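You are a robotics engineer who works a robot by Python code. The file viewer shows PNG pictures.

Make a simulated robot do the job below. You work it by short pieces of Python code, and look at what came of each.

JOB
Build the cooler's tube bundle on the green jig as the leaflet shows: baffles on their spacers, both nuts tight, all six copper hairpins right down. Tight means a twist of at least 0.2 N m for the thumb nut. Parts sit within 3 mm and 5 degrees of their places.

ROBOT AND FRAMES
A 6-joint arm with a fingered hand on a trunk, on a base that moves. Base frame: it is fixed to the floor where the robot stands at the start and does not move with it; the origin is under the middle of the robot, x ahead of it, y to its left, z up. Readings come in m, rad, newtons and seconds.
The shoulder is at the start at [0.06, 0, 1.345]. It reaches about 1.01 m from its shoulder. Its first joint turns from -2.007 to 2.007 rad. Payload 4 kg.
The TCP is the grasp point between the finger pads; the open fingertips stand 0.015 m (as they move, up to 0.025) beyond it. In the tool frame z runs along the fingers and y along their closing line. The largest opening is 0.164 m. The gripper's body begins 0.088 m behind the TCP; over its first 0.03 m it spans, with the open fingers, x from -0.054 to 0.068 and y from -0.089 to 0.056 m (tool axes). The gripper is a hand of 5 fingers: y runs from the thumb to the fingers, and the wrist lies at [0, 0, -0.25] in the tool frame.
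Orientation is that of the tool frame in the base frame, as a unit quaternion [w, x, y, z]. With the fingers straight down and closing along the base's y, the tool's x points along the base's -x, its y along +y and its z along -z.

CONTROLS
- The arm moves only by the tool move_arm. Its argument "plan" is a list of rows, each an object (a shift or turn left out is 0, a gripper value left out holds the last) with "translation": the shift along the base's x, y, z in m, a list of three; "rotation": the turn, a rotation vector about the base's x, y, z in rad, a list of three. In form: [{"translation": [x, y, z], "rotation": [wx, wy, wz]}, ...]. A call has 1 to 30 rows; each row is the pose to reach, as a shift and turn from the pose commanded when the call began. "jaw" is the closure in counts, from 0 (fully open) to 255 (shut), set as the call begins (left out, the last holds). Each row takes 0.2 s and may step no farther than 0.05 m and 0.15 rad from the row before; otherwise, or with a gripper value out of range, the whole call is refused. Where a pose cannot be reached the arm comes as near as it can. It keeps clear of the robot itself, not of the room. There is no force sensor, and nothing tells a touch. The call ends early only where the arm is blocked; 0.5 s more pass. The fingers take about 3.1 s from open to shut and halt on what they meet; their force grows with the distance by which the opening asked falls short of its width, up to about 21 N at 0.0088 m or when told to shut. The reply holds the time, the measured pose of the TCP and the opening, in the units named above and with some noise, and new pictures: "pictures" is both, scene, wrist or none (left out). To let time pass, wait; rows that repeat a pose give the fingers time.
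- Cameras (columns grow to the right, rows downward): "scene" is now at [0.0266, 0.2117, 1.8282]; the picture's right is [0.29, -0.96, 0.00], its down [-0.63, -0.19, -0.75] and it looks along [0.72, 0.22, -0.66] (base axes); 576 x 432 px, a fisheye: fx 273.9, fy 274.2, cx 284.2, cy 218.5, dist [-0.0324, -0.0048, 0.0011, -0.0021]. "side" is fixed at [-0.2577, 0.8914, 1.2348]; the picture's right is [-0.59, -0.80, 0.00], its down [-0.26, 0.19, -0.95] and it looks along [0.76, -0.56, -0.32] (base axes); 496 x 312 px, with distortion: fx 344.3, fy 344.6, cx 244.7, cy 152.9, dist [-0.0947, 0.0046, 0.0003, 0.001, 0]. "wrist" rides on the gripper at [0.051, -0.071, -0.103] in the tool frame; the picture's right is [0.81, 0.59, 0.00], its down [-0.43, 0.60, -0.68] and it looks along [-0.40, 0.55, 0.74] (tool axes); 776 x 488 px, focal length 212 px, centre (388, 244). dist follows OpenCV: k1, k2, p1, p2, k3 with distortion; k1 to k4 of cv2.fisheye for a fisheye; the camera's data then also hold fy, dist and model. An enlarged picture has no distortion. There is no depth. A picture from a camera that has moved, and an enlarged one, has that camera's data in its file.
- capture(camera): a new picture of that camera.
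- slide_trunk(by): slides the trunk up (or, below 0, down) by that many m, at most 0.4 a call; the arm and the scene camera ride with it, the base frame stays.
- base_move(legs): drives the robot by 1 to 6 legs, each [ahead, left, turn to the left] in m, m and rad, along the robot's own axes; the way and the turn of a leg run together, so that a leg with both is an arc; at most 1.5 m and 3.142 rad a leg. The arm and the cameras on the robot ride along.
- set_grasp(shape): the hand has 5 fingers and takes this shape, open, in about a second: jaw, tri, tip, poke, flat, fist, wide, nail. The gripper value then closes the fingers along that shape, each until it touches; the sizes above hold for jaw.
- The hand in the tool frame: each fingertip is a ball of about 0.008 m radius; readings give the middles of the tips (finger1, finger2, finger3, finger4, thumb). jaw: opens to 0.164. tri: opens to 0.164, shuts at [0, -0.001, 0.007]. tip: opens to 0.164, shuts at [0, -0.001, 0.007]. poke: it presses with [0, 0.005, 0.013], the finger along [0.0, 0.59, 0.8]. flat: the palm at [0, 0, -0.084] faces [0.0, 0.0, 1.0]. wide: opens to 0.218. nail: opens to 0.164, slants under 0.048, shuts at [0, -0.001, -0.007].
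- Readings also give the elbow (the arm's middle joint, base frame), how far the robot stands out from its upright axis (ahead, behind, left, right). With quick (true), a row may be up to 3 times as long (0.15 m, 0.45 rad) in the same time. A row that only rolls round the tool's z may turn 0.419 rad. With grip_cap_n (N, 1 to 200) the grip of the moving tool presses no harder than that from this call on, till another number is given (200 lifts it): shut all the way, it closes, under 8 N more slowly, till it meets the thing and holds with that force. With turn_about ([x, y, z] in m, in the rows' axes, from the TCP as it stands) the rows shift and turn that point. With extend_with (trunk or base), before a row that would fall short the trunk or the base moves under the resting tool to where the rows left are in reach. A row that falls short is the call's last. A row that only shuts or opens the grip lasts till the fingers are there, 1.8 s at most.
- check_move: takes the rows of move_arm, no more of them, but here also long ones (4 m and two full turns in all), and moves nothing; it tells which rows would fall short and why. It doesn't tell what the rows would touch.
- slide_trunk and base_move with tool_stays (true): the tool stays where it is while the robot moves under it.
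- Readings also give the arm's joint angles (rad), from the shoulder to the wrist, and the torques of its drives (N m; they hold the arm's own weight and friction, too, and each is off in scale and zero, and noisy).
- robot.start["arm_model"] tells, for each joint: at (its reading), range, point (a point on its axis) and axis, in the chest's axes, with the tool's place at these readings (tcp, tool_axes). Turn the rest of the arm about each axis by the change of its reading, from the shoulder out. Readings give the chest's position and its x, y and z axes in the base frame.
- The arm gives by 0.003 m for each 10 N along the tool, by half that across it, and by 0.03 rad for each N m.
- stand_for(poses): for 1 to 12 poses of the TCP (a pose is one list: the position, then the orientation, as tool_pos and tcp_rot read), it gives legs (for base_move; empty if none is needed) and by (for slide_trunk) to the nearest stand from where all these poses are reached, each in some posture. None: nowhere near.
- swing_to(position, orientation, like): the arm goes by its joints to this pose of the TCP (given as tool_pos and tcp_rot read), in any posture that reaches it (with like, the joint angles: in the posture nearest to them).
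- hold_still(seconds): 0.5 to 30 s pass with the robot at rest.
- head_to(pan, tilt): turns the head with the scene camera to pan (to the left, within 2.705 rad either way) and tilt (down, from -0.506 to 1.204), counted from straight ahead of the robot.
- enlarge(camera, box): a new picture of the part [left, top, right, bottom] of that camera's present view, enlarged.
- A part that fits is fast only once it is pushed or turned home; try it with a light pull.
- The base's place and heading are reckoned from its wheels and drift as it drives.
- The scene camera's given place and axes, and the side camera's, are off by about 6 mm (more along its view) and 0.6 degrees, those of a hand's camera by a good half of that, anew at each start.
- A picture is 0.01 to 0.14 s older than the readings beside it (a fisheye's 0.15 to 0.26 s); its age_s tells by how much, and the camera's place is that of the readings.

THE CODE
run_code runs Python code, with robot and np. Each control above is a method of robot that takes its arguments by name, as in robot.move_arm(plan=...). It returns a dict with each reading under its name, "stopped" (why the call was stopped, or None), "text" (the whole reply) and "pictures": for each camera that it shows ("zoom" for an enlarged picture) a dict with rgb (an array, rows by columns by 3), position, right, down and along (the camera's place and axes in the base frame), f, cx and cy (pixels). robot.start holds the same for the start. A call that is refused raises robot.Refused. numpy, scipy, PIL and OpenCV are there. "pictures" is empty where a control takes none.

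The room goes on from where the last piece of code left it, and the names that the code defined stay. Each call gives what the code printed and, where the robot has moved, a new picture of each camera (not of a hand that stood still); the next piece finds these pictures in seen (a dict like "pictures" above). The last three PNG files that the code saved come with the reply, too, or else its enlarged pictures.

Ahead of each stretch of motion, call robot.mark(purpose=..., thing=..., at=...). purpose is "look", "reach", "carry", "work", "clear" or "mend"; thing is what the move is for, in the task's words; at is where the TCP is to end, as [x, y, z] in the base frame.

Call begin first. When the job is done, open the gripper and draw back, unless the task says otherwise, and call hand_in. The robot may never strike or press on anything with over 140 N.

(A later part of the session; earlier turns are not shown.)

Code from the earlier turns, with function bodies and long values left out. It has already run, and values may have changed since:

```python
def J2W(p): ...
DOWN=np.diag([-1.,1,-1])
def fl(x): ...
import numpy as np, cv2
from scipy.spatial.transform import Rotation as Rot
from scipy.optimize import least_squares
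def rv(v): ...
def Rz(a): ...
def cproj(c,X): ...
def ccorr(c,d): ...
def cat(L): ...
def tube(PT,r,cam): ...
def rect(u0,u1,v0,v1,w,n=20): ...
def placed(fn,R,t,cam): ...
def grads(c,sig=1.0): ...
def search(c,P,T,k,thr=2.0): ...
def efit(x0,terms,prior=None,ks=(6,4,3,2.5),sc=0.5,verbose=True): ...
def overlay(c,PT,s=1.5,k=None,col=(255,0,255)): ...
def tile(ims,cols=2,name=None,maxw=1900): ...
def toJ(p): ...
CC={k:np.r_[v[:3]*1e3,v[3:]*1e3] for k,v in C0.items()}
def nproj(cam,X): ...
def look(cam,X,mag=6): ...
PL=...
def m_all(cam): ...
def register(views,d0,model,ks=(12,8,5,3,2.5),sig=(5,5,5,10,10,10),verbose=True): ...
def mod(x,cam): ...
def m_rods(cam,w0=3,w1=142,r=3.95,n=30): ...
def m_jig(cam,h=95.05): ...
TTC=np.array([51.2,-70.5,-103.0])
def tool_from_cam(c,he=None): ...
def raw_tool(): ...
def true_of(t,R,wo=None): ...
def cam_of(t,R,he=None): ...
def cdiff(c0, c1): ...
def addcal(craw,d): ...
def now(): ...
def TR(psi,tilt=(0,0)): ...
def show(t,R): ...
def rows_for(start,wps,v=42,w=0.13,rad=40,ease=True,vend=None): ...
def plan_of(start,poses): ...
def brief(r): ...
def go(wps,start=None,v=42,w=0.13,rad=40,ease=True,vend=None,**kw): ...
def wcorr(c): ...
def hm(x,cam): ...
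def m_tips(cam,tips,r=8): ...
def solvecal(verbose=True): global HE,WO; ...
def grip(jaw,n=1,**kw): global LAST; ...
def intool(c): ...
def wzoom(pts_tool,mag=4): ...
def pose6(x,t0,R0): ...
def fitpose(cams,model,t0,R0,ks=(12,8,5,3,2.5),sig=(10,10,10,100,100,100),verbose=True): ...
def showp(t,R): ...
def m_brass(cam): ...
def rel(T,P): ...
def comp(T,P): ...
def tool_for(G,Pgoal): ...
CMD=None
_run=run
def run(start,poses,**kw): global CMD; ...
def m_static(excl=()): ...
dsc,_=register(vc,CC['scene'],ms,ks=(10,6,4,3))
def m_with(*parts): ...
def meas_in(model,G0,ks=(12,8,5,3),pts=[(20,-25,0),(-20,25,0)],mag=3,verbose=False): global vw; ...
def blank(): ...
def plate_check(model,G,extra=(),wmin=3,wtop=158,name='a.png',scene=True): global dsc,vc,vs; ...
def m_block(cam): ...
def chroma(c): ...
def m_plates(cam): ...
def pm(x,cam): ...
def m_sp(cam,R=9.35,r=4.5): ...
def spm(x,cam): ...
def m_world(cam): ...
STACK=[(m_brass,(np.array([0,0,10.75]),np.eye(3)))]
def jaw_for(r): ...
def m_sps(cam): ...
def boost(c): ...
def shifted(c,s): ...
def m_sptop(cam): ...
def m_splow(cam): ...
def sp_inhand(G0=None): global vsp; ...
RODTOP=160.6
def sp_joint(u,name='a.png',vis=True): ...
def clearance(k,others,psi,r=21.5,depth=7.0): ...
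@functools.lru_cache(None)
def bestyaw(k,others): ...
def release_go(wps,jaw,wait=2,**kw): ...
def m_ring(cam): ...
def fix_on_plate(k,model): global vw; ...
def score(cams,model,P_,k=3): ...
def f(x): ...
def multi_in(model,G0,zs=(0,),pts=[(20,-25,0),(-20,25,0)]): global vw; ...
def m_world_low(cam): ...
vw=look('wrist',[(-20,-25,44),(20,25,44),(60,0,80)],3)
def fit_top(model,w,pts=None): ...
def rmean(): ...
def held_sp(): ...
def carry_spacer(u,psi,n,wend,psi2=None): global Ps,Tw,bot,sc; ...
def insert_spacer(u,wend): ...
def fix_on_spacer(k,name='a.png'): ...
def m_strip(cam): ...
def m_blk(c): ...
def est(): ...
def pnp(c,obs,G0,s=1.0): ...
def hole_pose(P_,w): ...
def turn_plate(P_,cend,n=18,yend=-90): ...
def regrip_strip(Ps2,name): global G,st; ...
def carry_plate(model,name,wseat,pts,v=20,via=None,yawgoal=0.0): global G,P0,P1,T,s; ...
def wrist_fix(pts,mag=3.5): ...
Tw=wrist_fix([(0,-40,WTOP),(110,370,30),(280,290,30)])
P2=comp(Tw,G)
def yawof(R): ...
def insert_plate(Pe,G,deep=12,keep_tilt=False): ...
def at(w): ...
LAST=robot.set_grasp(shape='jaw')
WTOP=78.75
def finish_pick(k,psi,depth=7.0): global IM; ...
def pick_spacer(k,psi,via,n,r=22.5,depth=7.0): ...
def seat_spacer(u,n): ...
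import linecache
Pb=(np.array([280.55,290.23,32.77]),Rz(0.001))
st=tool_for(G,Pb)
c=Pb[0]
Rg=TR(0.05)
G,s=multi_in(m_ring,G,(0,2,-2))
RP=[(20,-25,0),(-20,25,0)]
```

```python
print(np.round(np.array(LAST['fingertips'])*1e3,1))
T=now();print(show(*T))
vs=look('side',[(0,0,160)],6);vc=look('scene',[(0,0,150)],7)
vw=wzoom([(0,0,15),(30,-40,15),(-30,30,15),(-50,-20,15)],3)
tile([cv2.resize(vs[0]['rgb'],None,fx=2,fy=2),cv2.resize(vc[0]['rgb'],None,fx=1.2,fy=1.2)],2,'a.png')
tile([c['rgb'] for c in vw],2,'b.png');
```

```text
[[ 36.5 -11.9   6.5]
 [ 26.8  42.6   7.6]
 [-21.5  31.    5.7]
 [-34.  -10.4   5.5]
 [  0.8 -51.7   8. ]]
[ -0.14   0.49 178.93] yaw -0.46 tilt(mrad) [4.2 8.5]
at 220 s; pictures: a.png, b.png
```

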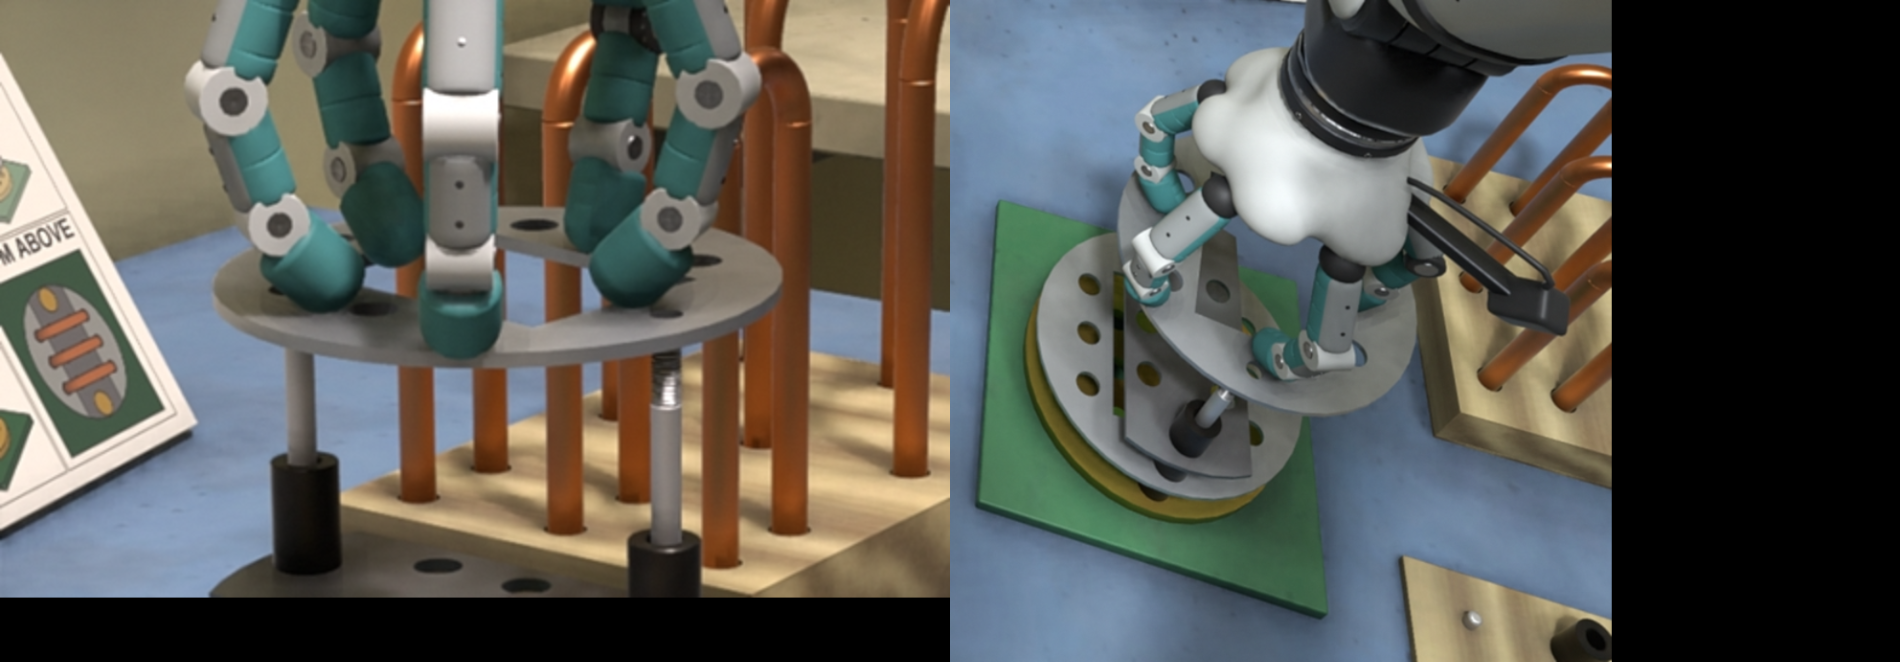

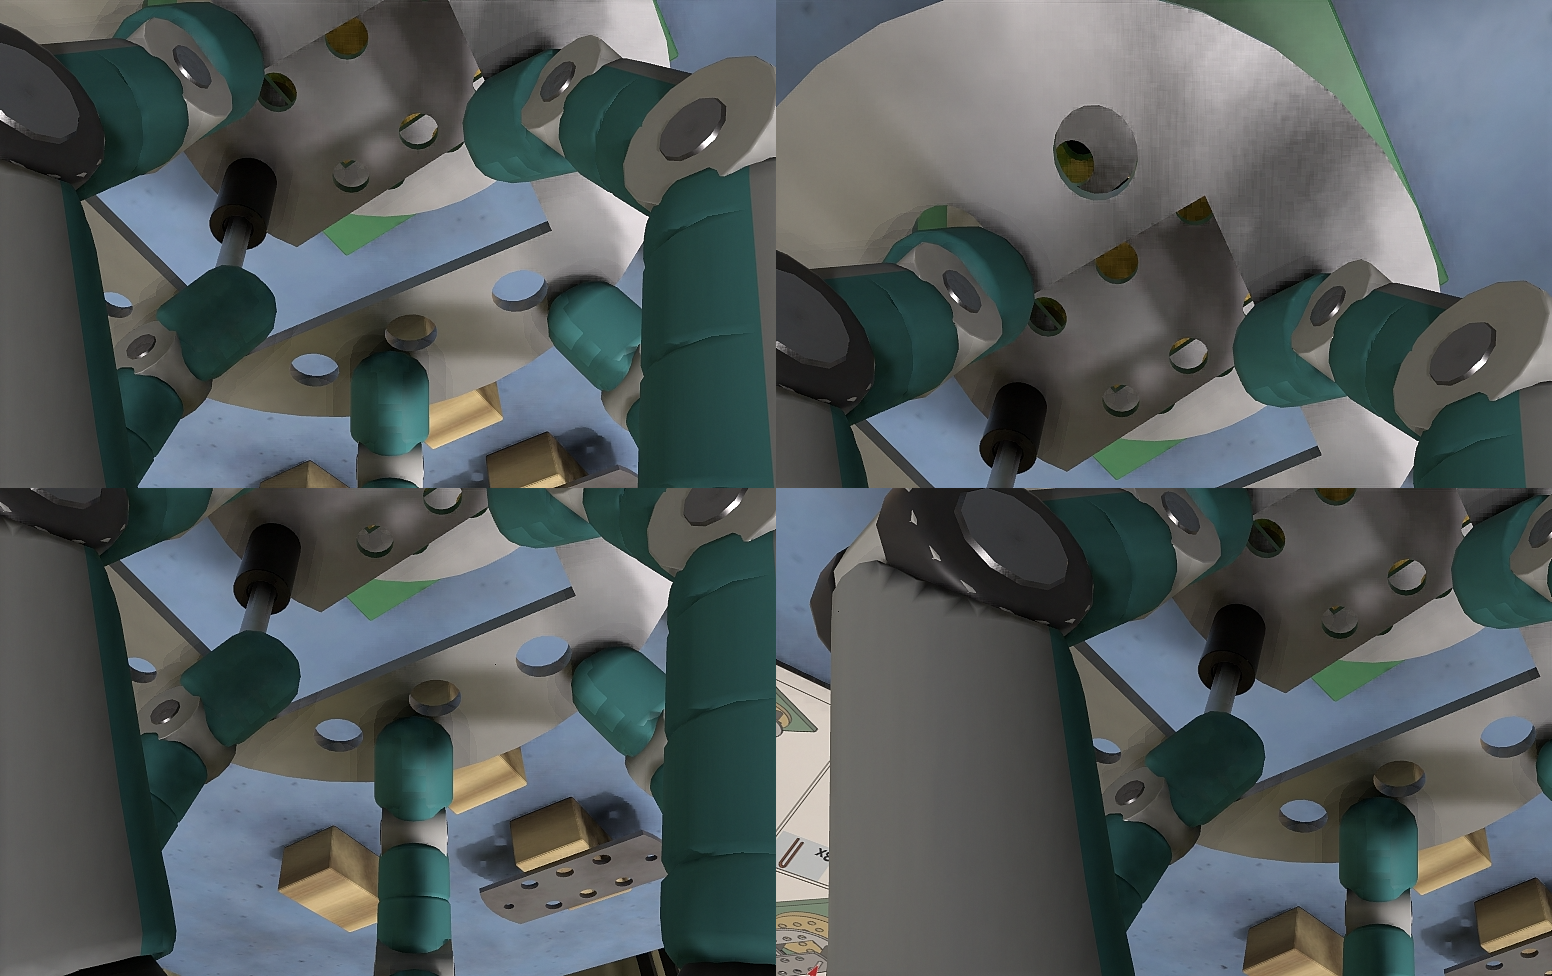

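```python
cams=[intool(c) for c in vw]
obs=[(0,(314,369),(30,45)),(0,(411,332),(0,45)),(0,(519,290),(-30,45)),(0,(551,230),(-43,31)),(1,(319,152),(-30,-45)),(1,(429,196),(-43,-31))]
G0=(np.array([0,-12,14.5]),DOWN.copy())
def f(x):
    t,R=pose6(x,*G0);return np.concatenate([cproj(cams[i],t+R@np.array([*p,0.]))-np.array(uv) for i,uv,p in obs])
r=least_squares(f,np.zeros(6));print(np.abs(r.fun).max());Gq=pose6(r.x,*G0)
Gq=fitpose(cams,m_ring,*Gq,ks=(8,5,3));print(Gq[0],score(cams,m_ring,Gq))
Pw=comp(now(),Gq);print('by reading',showp(*Pw))
cs=ccorr(vs[0],CC['side']);dsc2,_=register(look('scene',[(0,0,20),(110,370,35),(-80,330,35)],6),dsc,m_static(),ks=(10,6,4,3),verbose=False);cc=ccorr(vc[0],dsc2)
Ps_=fitpose([cs,cc],m_ring,*Pw,ks=(8,5,3),sig=(3,3,3,20,20,20));print('side/head',showp(*Ps_))
for u in(-60,60): print(u,'rod in plate frame',Ps_[1].T@(np.array([u,0,RODTOP])-Ps_[0]))
Tw=tool_for(Gq,Ps_);print(show(*Tw))
ft=np.array(LAST['fingertips'])*1e3
print(np.round([Gq[1].T@(p-Gq[0]) for p in ft],1))
tile([overlay(cams[0],placed(m_ring,Gq[1],Gq[0],TTC),1,k=3),overlay(cams[1],placed(m_ring,Gq[1],Gq[0],TTC),1,k=3),overlay(cs,placed(m_ring,Ps_[1],Ps_[0],cs['t']),1.55,k=3),overlay(cc,placed(m_ring,Ps_[1],Ps_[0],cc['t']),1,k=3)],2,'a.png');
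```

```text
1.6880798205801284
 fit: [(117, 125, 0.09), (58, 68, 0.11), (106, 112, 0.09), (111, 119, 0.1)]
  sd [0.0142 0.016  0.0313 0.4889 0.4671 0.2679]
[ -6.5936 -17.6005  14.963 ] 393
by reading [  6.19 -17.1  163.84] yaw(mrad) -137.3 tilt(mrad) [-7.1  0.6]
 fit: [(124, 139, 0.21), (96, 120, 0.37)]
  sd [0.06   0.0653 0.0399 0.688  0.7237 1.2781]
side/head [  4.74 -16.36 165.38] yaw(mrad) -139.5 tilt(mrad) [-8.8  1.1]
-60 rod in plate frame [-66.385    7.2394  -4.7051]
60 rod in plate frame [52.4488 23.9281 -4.5742]
[ -1.54   1.27 180.44] yaw -0.59 tilt(mrad) [2.6 8.9]
[[-43.4   0.    8.9]
 [-40.8  55.3   8.3]
 [  8.6  50.    9.7]
 [ 26.3  10.6   9.3]
 [ -2.9 -34.8   6.6]]
at 220 s; pictures: a.png
```

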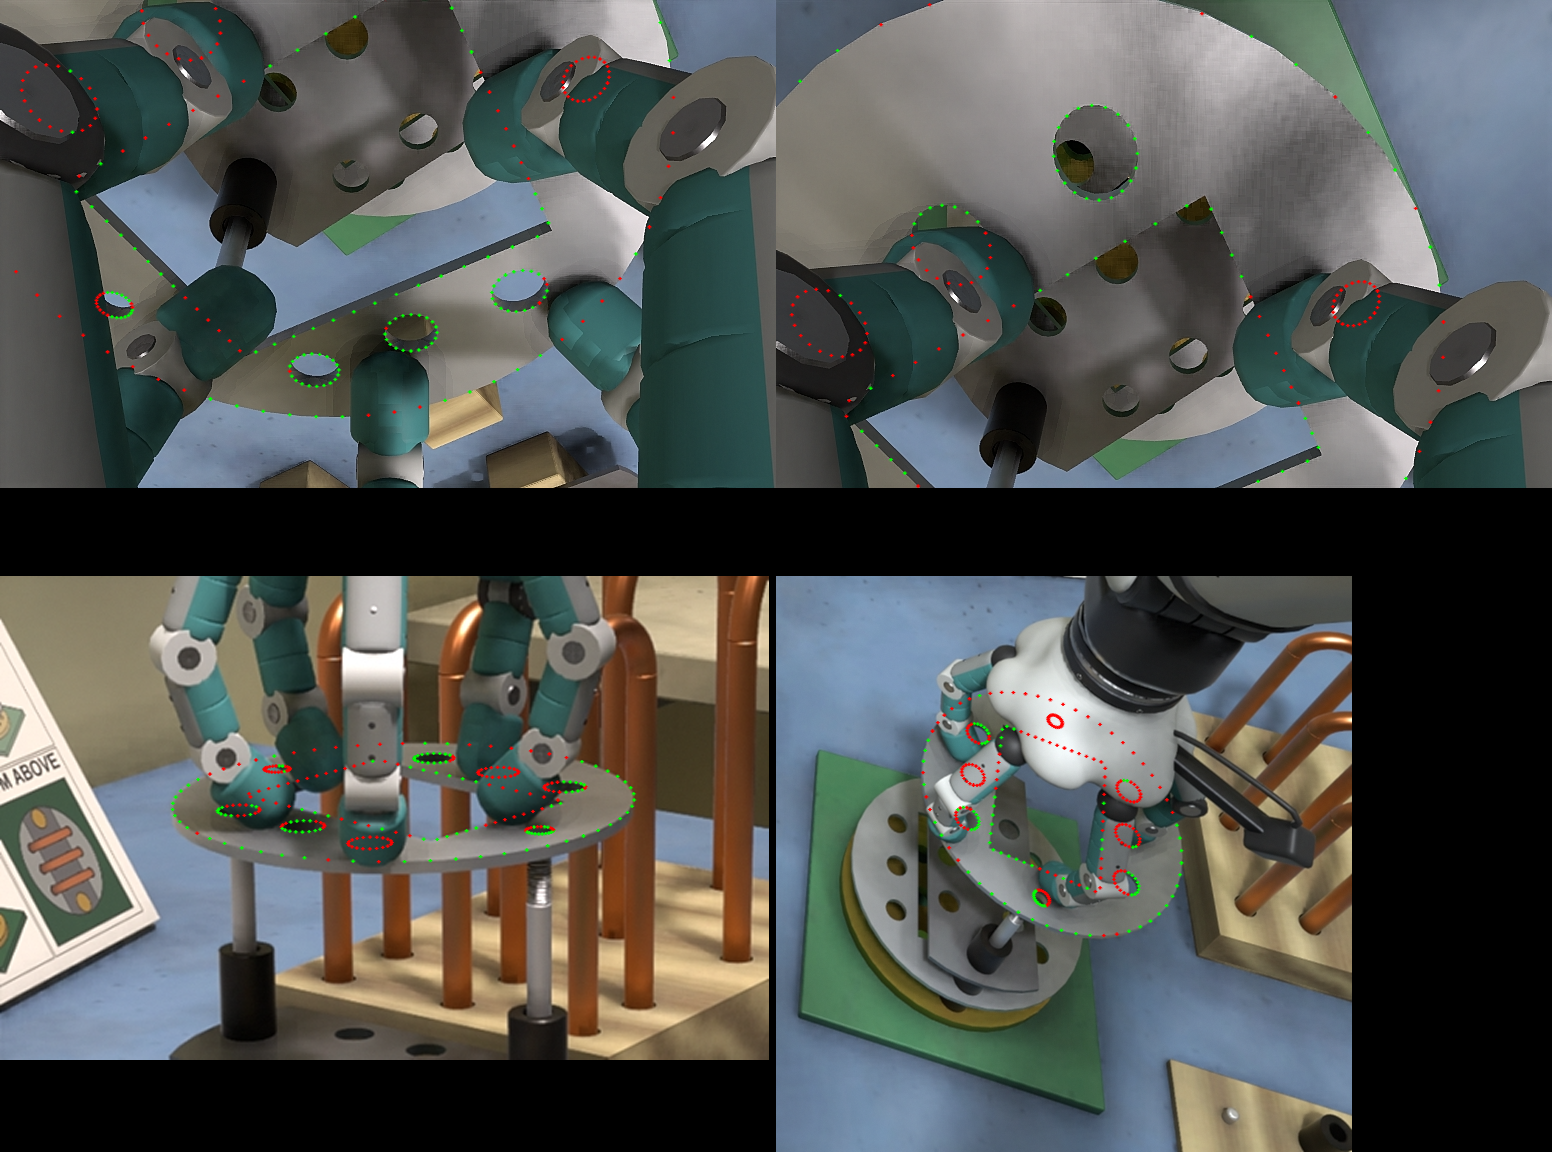

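```python
def ring_state(Gg,Pg=None,name='a.png'):
    global vw,vs
    vw=wzoom([(0,0,15),(30,-40,15),(-30,30,15)],3);cams=[intool(c) for c in vw];best=None
    for d in [(0,0,0),(0,-2,0),(0,2,0),(2,-3,0),(-2,-3,0),(0,0,2),(0,0,-2),(0,-5,0)]:
        g=fitpose(cams,m_ring,Gg[0]+d,Gg[1],ks=(24,16,12,8,5,3),verbose=False);s=score(cams,m_ring,g)
        if best is None or s>best[0]: best=(s,g)
        if s>300: break
    s,g=best;Pw=comp(now(),g);print(' in hand',s,np.round(g[0],2),np.round(Rot.from_matrix(g[1]@DOWN).as_rotvec()*1e3,1),'by reading',showp(*Pw))
    vs=look('side',[(0,0,155)],6);cs=ccorr(vs[0],CC['side']);cc=ccorr(look('scene',[(0,0,150)],7)[0],dsc2)
    P=fitpose([cs,cc],m_ring,*Pw,ks=(8,5,3),sig=(3,3,3,20,20,20));print(' side/head',showp(*P))
    print(' rods in plate frame',[np.round(P[1].T@(np.array([u,0,RODTOP])-P[0]),1) for u in(-60,60)])
    ft=np.array(LAST['fingertips'])*1e3;print(' tips in plate frame',np.round([g[1].T@(p-g[0]) for p in ft],1).tolist());print(' tips',np.round(ft,1).tolist())
    tile([overlay(cams[0],placed(m_ring,g[1],g[0],TTC),1,k=3),overlay(cs,placed(m_ring,P[1],P[0],cs['t']),1.55,k=3)],2,name)
    return g,P
def drag(P,frac,n,dz=0,goal=((0,0),0.)):
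    T=est();y0=yawof(P[1]);rows=[]
    for a in np.linspace(0,frac,n+1)[1:]:
        dR=Rz((goal[1]-y0)*a);c=P[0]+np.r_[(np.array(goal[0])-P[0][:2])*a,dz*a/frac]
        rows.append((c+dR@(T[0]-P[0]),dR@T[1]))
    run(T,rows)
robot.mark(purpose='mend',thing='second ring baffle, lying on the rod tips',at=fl(J2W((-9,16,179))))
drag(Ps_,0.25,4)
Gq,Ps_=ring_state(Gq)
```

```text
t 221.0 stopped None open 0.0771 q [0.082, 0.3, 0.0, 2.267, -0.007, 0.578, -1.676] tau [-0.96, -10.98, 1.62, -3.96, -0.44, -0.6, -0.2] chest z 1.2337
  now [ -0.26   1.25 180.39] yaw 1.86 tilt(mrad) [-3.6  2.6]
  aim [ -0.43   1.94 175.13] yaw 1.98 tilt(mrad) [-4.9 -0.4] | now-cmd [ 0.43 -1.79  5.51] [ 0.5 -2.1 -1.9]
 in hand 267 [ -7.08 -20.66  15.08] [ 12.5  -5.2 145. ] by reading [  7.46 -19.22 165.37] yaw(mrad) -112.4 tilt(mrad) [-16.2  -2.1]
 fit: [(120, 142, 0.32), (93, 119, 0.4)]
  sd [0.0634 0.0627 0.0435 0.7796 0.8047 1.3303]
 side/head [  6.3  -18.42 165.37] yaw(mrad) -119.2 tilt(mrad) [-17.3   1.8]
 rods in plate frame [array([-68. ,  10.5,  -4.6]), array([51.1, 24.8, -4.4])]
 tips in plate frame [[-44.3, 2.3, 8.9], [-40.8, 55.3, 7.6], [7.1, 50.7, 9.9], [26.6, 13.4, 9.3], [-2.1, -34.9, 6.2]]
 tips [[36.5, -11.9, 6.5], [25.3, 40.0, 8.4], [-21.4, 28.6, 5.7], [-35.3, -11.1, 5.8], [0.1, -54.8, 8.5]]
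at 221 s; pictures: scene, wrist, side, a.png
```

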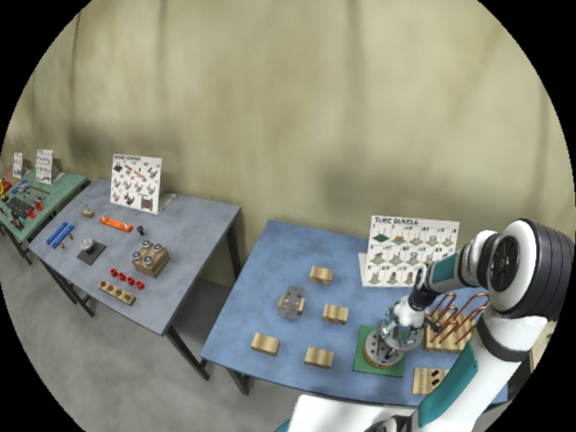

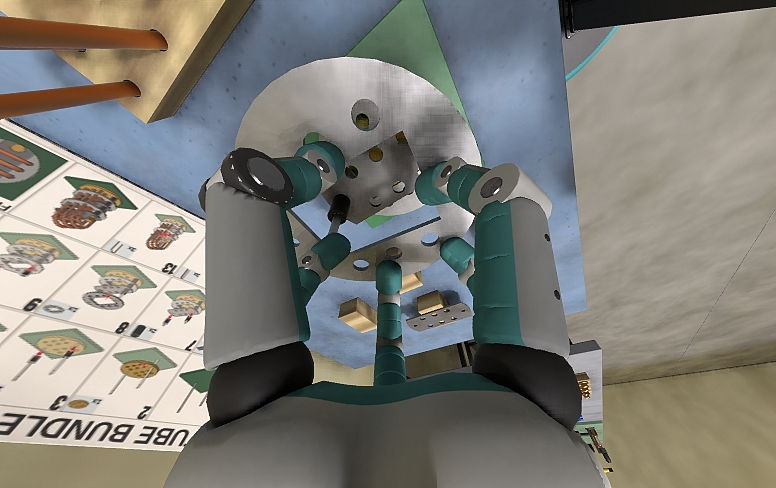

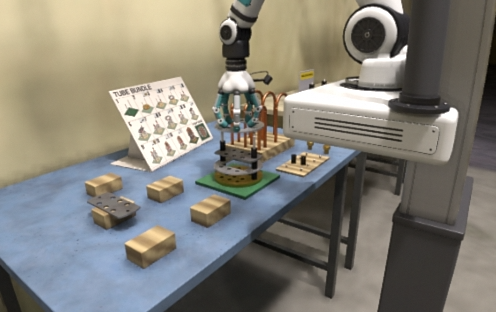

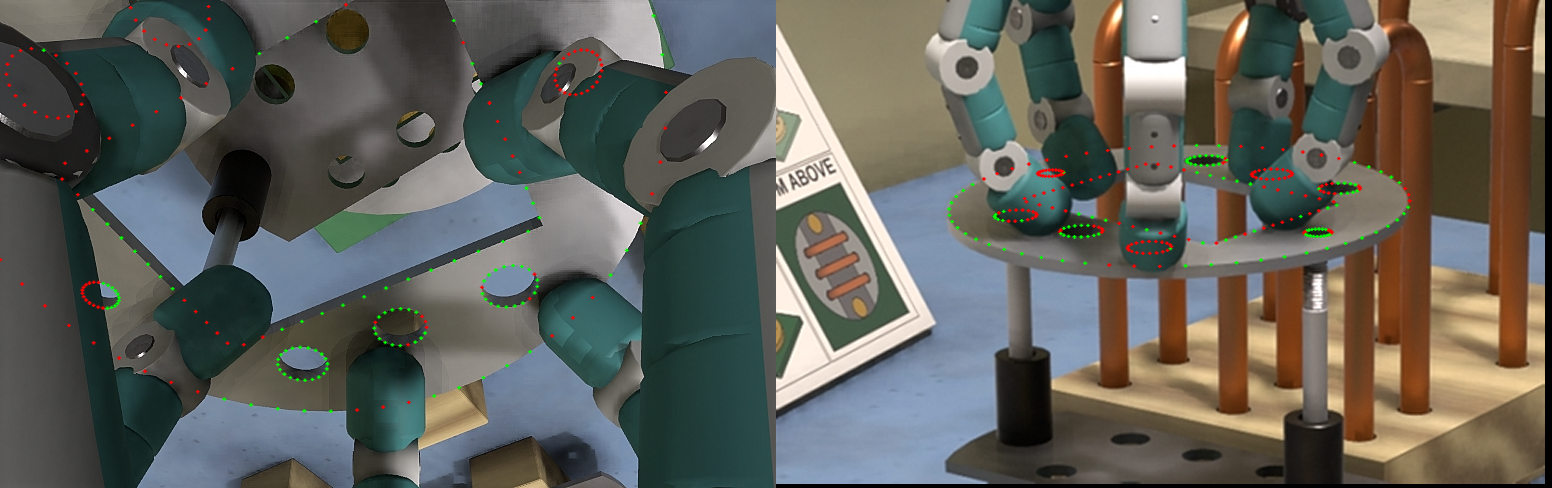

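```python
drag(Ps_,0.42,5)
Gq,Ps_=ring_state(Gq)
```

```text
t 222.3 stopped None open 0.0804 q [0.07, 0.29, 0.0, 2.283, -0.007, 0.567, -1.714] tau [-1.77, -11.39, 1.58, -2.21, 0.07, 0.51, -0.07] chest z 1.2335
  now [ -2.29   6.65 180.49] yaw 4.63 tilt(mrad) [-4.4 -1.2]
  aim [ -4.1    9.32 175.12] yaw 4.85 tilt(mrad) [-4.9 -0.6] | now-cmd [ 2.05 -3.77  5.62] [-0.1 -5.6 -3.7]
 in hand 259 [ -8.35 -23.79  15.17] [ 12.8   1.4 167.6] by reading [  7.97 -16.45 165.44] yaw(mrad) -86.7 tilt(mrad) [-17.2   0.2]
 fit: [(116, 140, 0.3), (98, 112, 0.32)]
  sd [0.0595 0.061  0.045  0.8017 0.8003 1.2893]
 side/head [  6.89 -16.43 165.2 ] yaw(mrad) -91.8 tilt(mrad) [-17.1   1.2]
 rods in plate frame [array([-68.1,  10.3,  -4.4]), array([51.4, 21.3, -4.3])]
 tips in plate frame [[-46.2, 4.1, 8.7], [-41.2, 55.8, 7.4], [4.2, 55.2, 9.3], [24.5, 16.9, 9.6], [-2.4, -33.9, 6.6]]
 tips [[36.5, -11.9, 6.5], [22.9, 38.2, 8.5], [-21.7, 30.1, 6.6], [-35.3, -11.1, 5.8], [-0.3, -56.7, 8.1]]
at 222 s; pictures: scene, wrist, side, a.png
```

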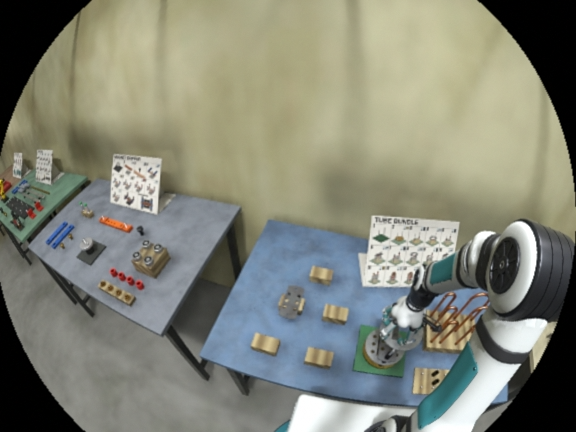

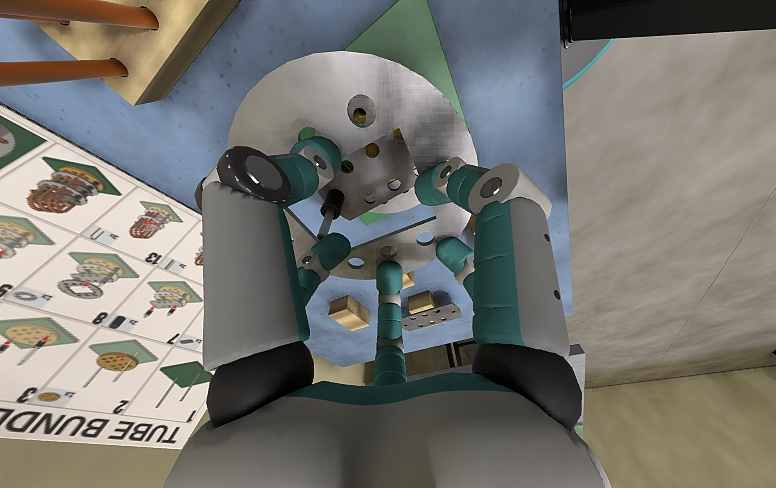

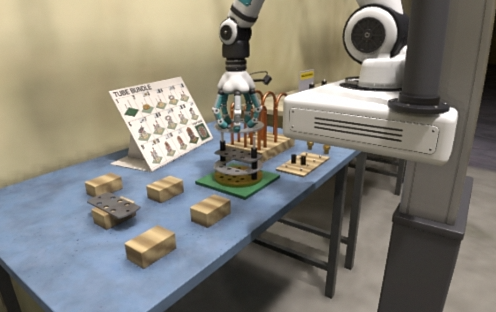

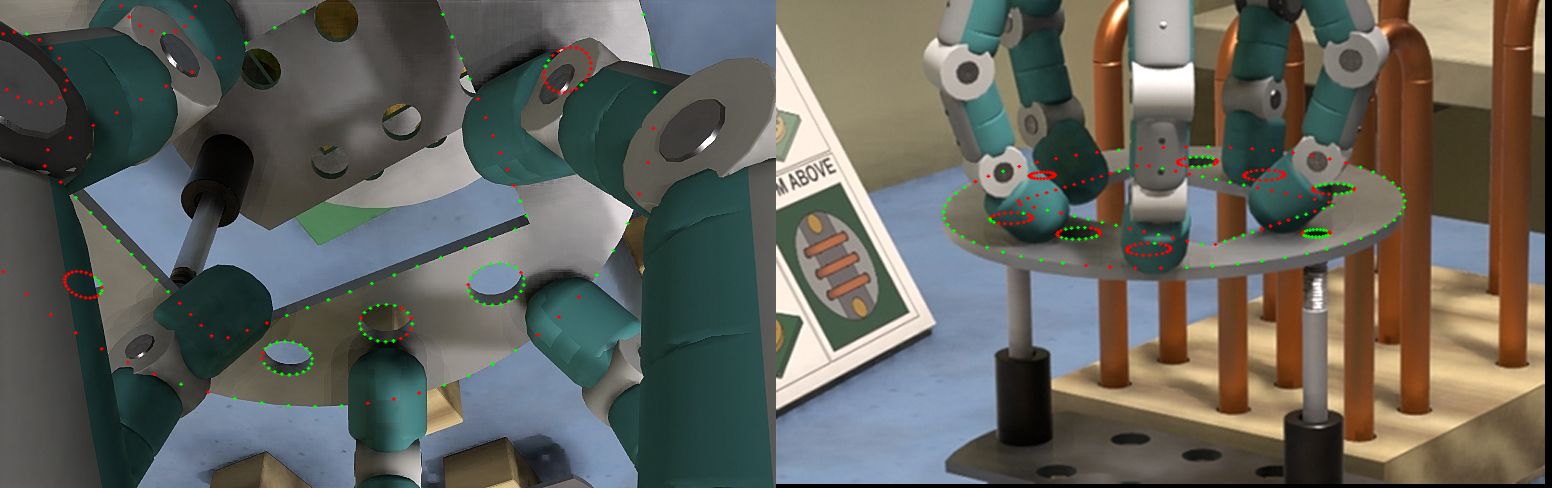

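```python
drag(Ps_,0.36,3)
Gq,Ps_=ring_state(Gq)
```

```text
t 223.2 stopped None open 0.082 q [0.052, 0.283, 0.0, 2.295, -0.007, 0.56, -1.731] tau [-2.26, -9.95, 1.88, -1.67, 0.3, 0.49, 0.0] chest z 1.2335
  now [ -6.04  14.36 178.95] yaw 6.65 tilt(mrad) [-3.4 -5.4]
  aim [ -7.46  14.87 175.11] yaw 6.74 tilt(mrad) [-4.9 -0.8] | now-cmd [ 1.63 -1.6   4.07] [ 1.1 -9.8 -1.5]
 in hand 252 [ -8.57 -24.32  15.14] [ 12.1   4.4 160.3] by reading [  5.38  -8.86 163.94] yaw(mrad) -44.3 tilt(mrad) [-15.6  -1.5]
 fit: [(111, 134, 0.33), (80, 114, 0.56)]
  sd [0.0664 0.0756 0.0484 0.8869 0.8487 1.4952]
 side/head [  5.38 -10.62 164.84] yaw(mrad) -51.3 tilt(mrad) [-17.3   1. ]
 rods in plate frame [array([-65.8,   7.3,  -4.1]), array([54. , 13.5, -4. ])]
 tips in plate frame [[-46.5, 5.0, 8.5], [-40.9, 55.5, 7.8], [4.2, 55.7, 9.2], [24.2, 17.2, 9.6], [-3.1, -34.0, 7.0]]
 tips [[36.5, -11.9, 6.5], [22.9, 37.1, 7.9], [-21.7, 30.1, 6.6], [-35.3, -11.1, 5.8], [-0.1, -57.3, 7.7]]
at 223 s; pictures: scene, wrist, side, a.png
```

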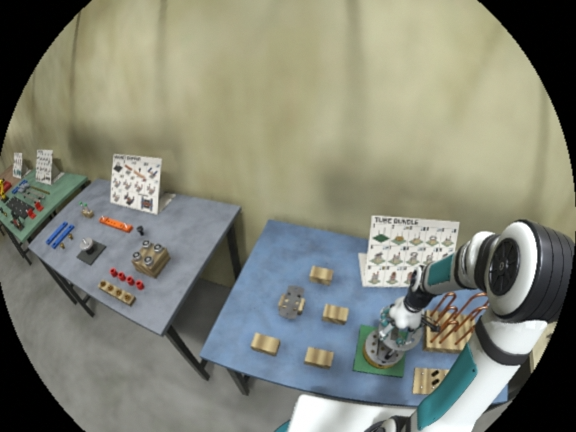

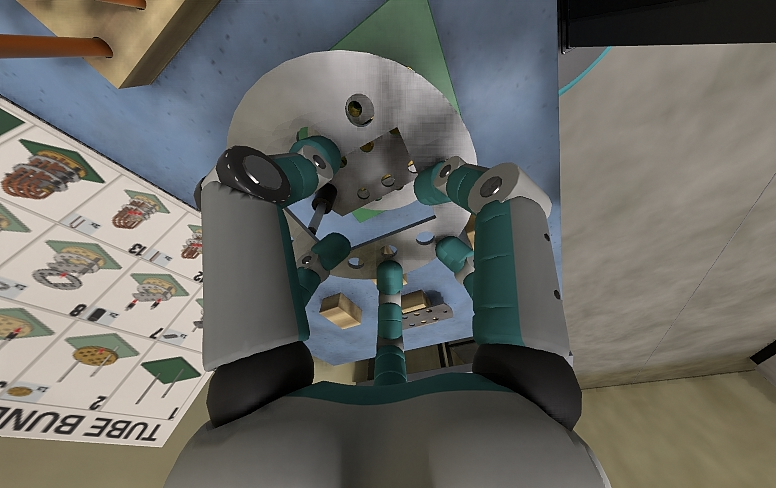

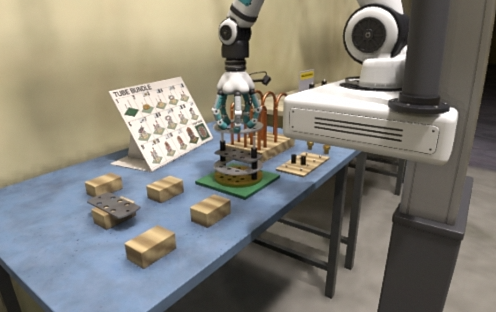

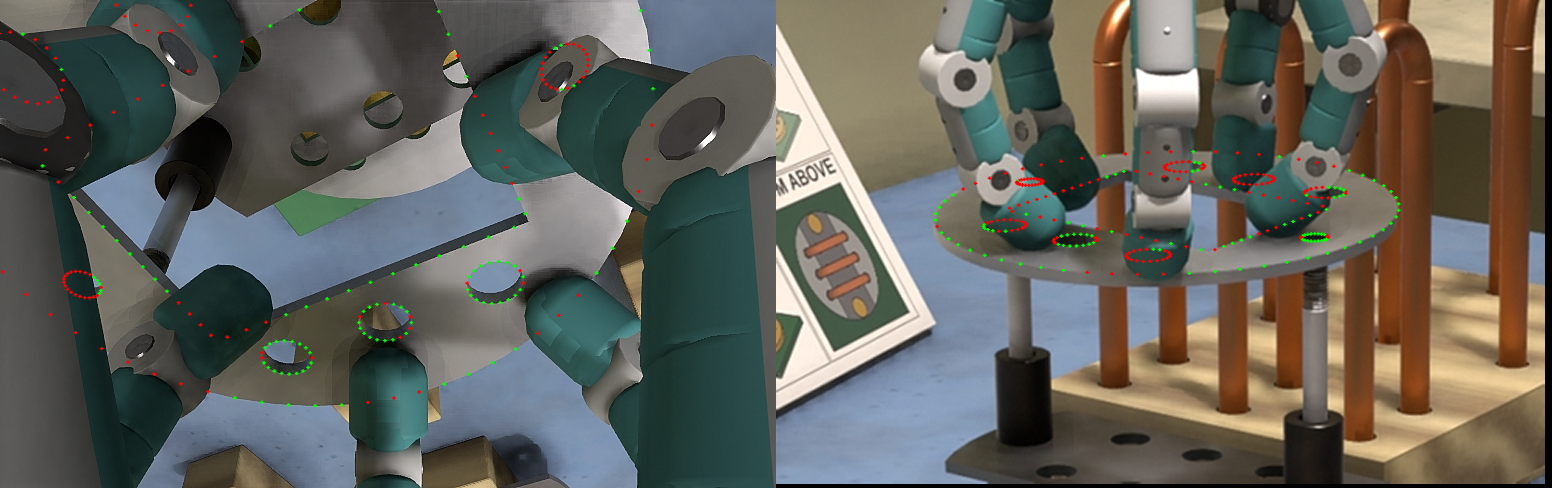

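```python
drag(Ps_,1.0,4,goal=((2.6,-5.0),0.))
Gq,Ps_=ring_state(Gq)
vq=look('wrist',[(40,0,110),(0,0,WTOP),(110,370,30),(-80,-80,0)],4)
def m_w2(cam): return cat([m_rods(cam,110,145),placed(m_strip,np.eye(3),np.array(PL['S1'][1]),cam),placed(m_strip,STACK[-1][1][1],STACK[-1][1][0],cam),m_jig(cam)])
dw,sd=register(vq,wcorr(vq[0]),m_w2,ks=(12,8,5,3,2.5),sig=(2,2,2,3,3,3));Tw=tool_from_cam(ccorr(vq[0],dw));print(show(*Tw),sd);print('hand camera',showp(*comp(Tw,Gq)))
tile([overlay(ccorr(c,dw),m_w2(c['t']),1,k=3) for c in vq],2,'b.png');
```

```text
t 224.4 stopped None open 0.082 q [0.038, 0.274, 0.0, 2.306, -0.01, 0.553, -1.763] tau [-2.0, -10.98, 1.59, -1.77, 0.33, 0.68, 0.0] chest z 1.2335
  now [ -8.18  18.19 179.02] yaw 9.51 tilt(mrad) [-7.1 -5.1]
  aim [-11.55  19.8  175.11] yaw 9.67 tilt(mrad) [-4.8 -1. ] | now-cmd [ 3.56 -2.69  4.14] [-2.4 -9.2 -2.8]
 in hand 259 [ -8.61 -24.26  15.2 ] [ 13.2   6.6 160.6] by reading [  4.4   -4.42 164.04] yaw(mrad) 5.4 tilt(mrad) [-20.8   0.4]
 fit: [(107, 128, 0.27), (94, 125, 0.35)]
  sd [0.0591 0.0627 0.0502 0.9172 0.8091 1.2192]
 side/head [  3.25  -4.4  165.02] yaw(mrad) 1.1 tilt(mrad) [-20.9   0.6]
 rods in plate frame [array([-63.2,   4.6,  -4.4]), array([56.8,  4.4, -4.3])]
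 tips in plate frame [[-46.6, 4.9, 8.5], [-41.0, 55.4, 7.8], [4.7, 55.8, 8.9], [24.2, 17.1, 9.8], [-3.2, -34.1, 7.0]]
 tips [[36.5, -11.9, 6.5], [22.9, 37.1, 7.9], [-22.2, 30.2, 7.1], [-35.3, -11.1, 5.8], [-0.1, -57.3, 7.7]]
 fit: [(146, 153, 0.13), (154, 177, 0.16), (148, 153, 0.15), (23, 25, 0.18)]
[ -9.32  18.44 180.24] yaw 9.43 tilt(mrad) [-6.6 -6.3] [0.0629 0.0413 0.0399 0.1208 0.2349 0.186 ]
hand camera [  3.24  -4.18 165.27] yaw(mrad) 3.9 tilt(mrad) [-20.3  -0.8]
at 224 s; pictures: scene, wrist, side, a.png, b.png
```

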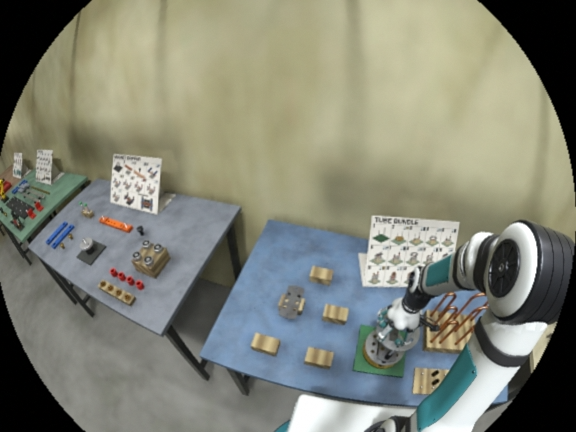

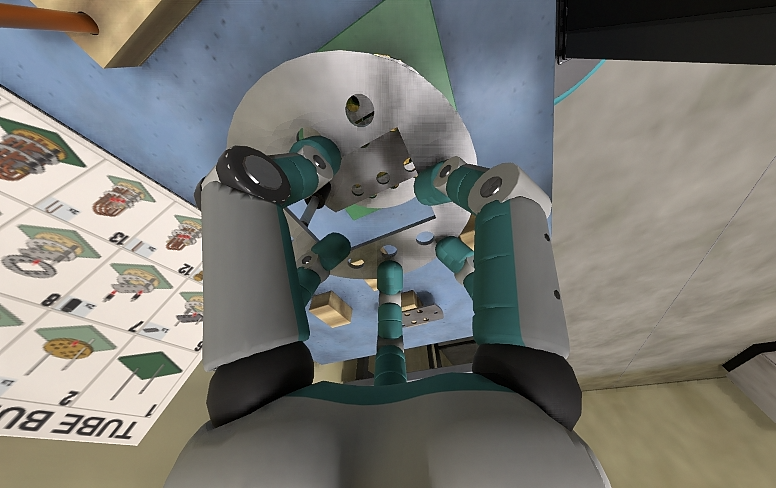

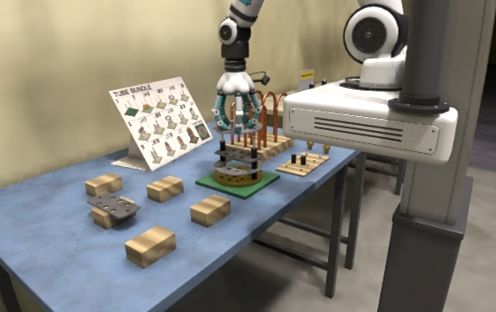

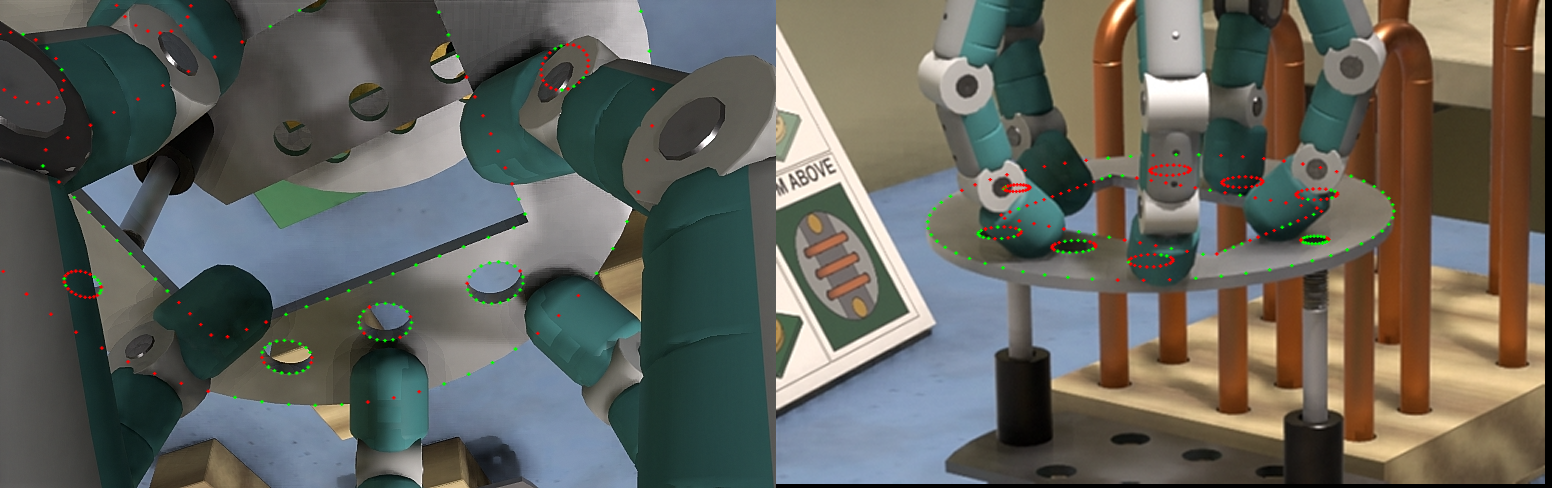

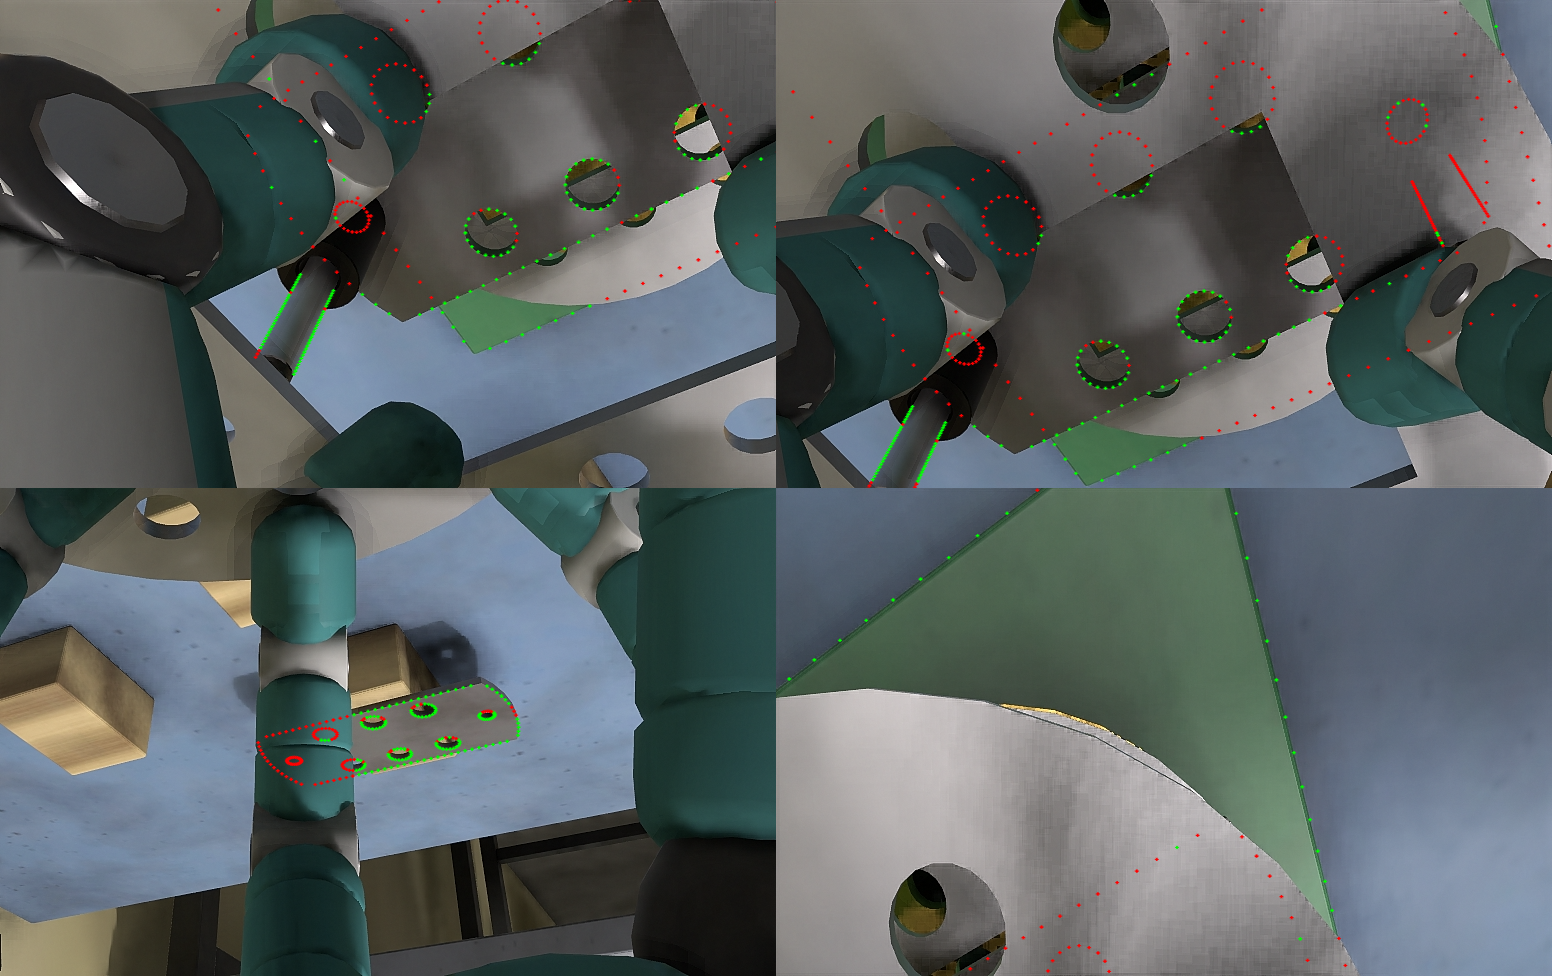

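```python
Pe=(np.array([3.25,-4.3,165.1]),Rz(0.0025))
drag(Pe,1.0,5,goal=((-0.15,0.15),0.))
vs=look('side',[(0,0,130)],5);vw=wzoom([(0,0,40)],2)
tile([vw[0]['rgb'],cv2.resize(vs[0]['rgb'],None,fx=1.55,fy=1.55)],2,'a.png');print(np.round(np.array(LAST['fingertips'])*1e3,1))
```

```text
Traceback (most recent call last):
  File "code80", line 20, in drag
    run(T,rows)
    ~~~^^^^^^^^
  File "code19", line 8, in run
    r=_run(start,poses,**kw);T=now();print('  aim',show(*poses[-1]),'| now-cmd',np.round(T[0]-CMD[0],2),np.round(Rot.from_matrix(T[1]@CMD[1].T).as_rotvec()*1e3,1));return r
  File "code15", line 67, in run
    pl=plan_of(start,poses);assert len(pl)<=30,len(pl)
  File "code15", line 60, in plan_of
    return [{'translation':fl(M@(p-start[0])/1e3),'rotation':fl(M@Rot.from_matrix(R@start[1].T).as_rotvec())} for p,R in poses]
                                                                  ~~~~~~~~~~~~~~~^^^^^^^^^^^^^^
ValueError: Non-positive determinant (left-handed or null coordinate frame) in rotation matrix 0: [[ 1.0094e+20 -1.0165e+20 -5.1605e+18]
 [-1.0185e+20  1.0257e+20  5.2074e+18]
 [-5.1657e+18  5.2022e+18  2.6410e+17]].
at 224 s; pictures: none, as the robot has not moved
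```

```python
print(CMD[1]);U_,S_,V_=np.linalg.svd(CMD[1]);print(S_,show(CMD[0],U_@V_))
def ortho(R): U_,S_,V_=np.linalg.svd(R);return U_@V_
CMD=(CMD[0],TR(9.67,(-0.0048,-0.001))@rv([0.001,-0.005,0]).T);print(show(*CMD),show(*est()))
def run(start,poses,**kw):
    global CMD
    start=(start[0],ortho(start[1]));poses=[(p,ortho(R)) for p,R in poses]
    new=(CMD[0]+poses[-1][0]-start[0],ortho(poses[-1][1]@start[1].T@CMD[1]))
    r=_run(start,poses,**kw);CMD=new;T=now();print('  aim',show(*poses[-1]),'| now-cmd',np.round(T[0]-CMD[0],2),np.round(Rot.from_matrix(T[1]@CMD[1].T).as_rotvec()*1e3,1));return r
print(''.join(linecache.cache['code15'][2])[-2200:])
blank()
```

```text
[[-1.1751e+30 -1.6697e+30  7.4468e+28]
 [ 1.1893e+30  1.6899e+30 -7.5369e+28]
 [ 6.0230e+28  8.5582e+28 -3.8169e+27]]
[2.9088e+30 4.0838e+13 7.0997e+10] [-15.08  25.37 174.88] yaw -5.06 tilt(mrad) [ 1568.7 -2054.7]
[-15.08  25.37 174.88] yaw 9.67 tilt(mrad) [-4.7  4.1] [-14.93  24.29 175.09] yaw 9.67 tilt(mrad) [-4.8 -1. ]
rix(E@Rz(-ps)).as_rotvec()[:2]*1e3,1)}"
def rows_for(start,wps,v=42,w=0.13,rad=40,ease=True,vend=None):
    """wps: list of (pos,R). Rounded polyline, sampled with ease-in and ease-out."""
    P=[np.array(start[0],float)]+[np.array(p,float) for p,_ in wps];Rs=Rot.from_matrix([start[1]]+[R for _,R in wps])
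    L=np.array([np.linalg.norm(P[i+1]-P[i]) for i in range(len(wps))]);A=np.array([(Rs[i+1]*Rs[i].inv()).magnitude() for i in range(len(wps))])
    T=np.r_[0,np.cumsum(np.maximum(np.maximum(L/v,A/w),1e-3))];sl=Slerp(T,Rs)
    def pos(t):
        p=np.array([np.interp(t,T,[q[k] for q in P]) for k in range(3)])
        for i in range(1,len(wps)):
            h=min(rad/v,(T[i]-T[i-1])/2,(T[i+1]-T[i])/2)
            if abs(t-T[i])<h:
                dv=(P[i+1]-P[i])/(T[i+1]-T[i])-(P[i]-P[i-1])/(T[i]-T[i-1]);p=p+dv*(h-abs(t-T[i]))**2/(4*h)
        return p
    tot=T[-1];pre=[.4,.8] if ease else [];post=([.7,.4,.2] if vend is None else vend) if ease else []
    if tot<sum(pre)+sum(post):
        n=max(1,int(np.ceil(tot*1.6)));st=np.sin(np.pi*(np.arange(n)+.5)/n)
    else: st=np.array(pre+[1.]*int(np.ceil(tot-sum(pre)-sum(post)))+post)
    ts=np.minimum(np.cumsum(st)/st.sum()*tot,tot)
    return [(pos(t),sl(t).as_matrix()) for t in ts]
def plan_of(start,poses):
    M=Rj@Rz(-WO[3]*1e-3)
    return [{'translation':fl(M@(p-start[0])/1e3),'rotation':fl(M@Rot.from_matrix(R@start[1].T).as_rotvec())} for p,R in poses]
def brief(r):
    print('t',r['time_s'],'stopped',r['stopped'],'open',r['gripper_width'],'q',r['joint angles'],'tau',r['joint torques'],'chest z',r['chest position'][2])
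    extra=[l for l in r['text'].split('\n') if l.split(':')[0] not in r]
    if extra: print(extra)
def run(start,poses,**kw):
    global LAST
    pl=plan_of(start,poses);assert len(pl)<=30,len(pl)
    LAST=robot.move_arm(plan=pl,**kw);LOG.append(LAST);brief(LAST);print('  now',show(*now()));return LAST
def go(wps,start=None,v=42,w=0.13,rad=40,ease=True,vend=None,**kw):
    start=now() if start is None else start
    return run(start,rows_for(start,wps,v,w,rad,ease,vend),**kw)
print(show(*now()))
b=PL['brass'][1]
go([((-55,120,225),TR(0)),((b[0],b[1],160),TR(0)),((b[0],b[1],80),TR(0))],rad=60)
at 224 s; pictures: z.png
```

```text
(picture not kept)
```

```python
CMD=(np.array([-11.72,20.88,174.89]),CMD[1]);print(show(*est()))
drag(Pe,1.0,5,goal=((-0.15,0.15),0.))
vs=look('side',[(0,0,130)],5);vw=wzoom([(0,0,40)],2)
tile([vw[0]['rgb'],cv2.resize(vs[0]['rgb'],None,fx=1.55,fy=1.55)],2,'a.png');print(np.round(np.array(LAST['fingertips'])*1e3,1))
```

```text
[-11.55  19.8  175.11] yaw 9.67 tilt(mrad) [-4.8 -1. ]
t 225.9 stopped None open 0.0558 q [0.026, 0.276, 0.0, 2.321, -0.007, 0.543, -1.754] tau [-0.1, -14.34, 1.84, -5.92, -0.16, 0.04, -0.09] chest z 1.2334
  now [-15.39  24.32 174.65] yaw 9.40 tilt(mrad) [-7.  2.]
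  aim [-14.89  24.29 175.11] yaw 9.53 tilt(mrad) [-4.8 -1. ] | now-cmd [-0.27 -1.17 -0.24] [-2.4 -2.2 -2.1]
[[ 30.5  -9.8   7.6]
 [ 18.7  24.6   6.5]
 [-18.4  24.7   6.1]
 [-30.4  -9.3   6.7]
 [ -0.4 -41.4   7. ]]
at 228 s; pictures: scene, wrist, side, a.png
```

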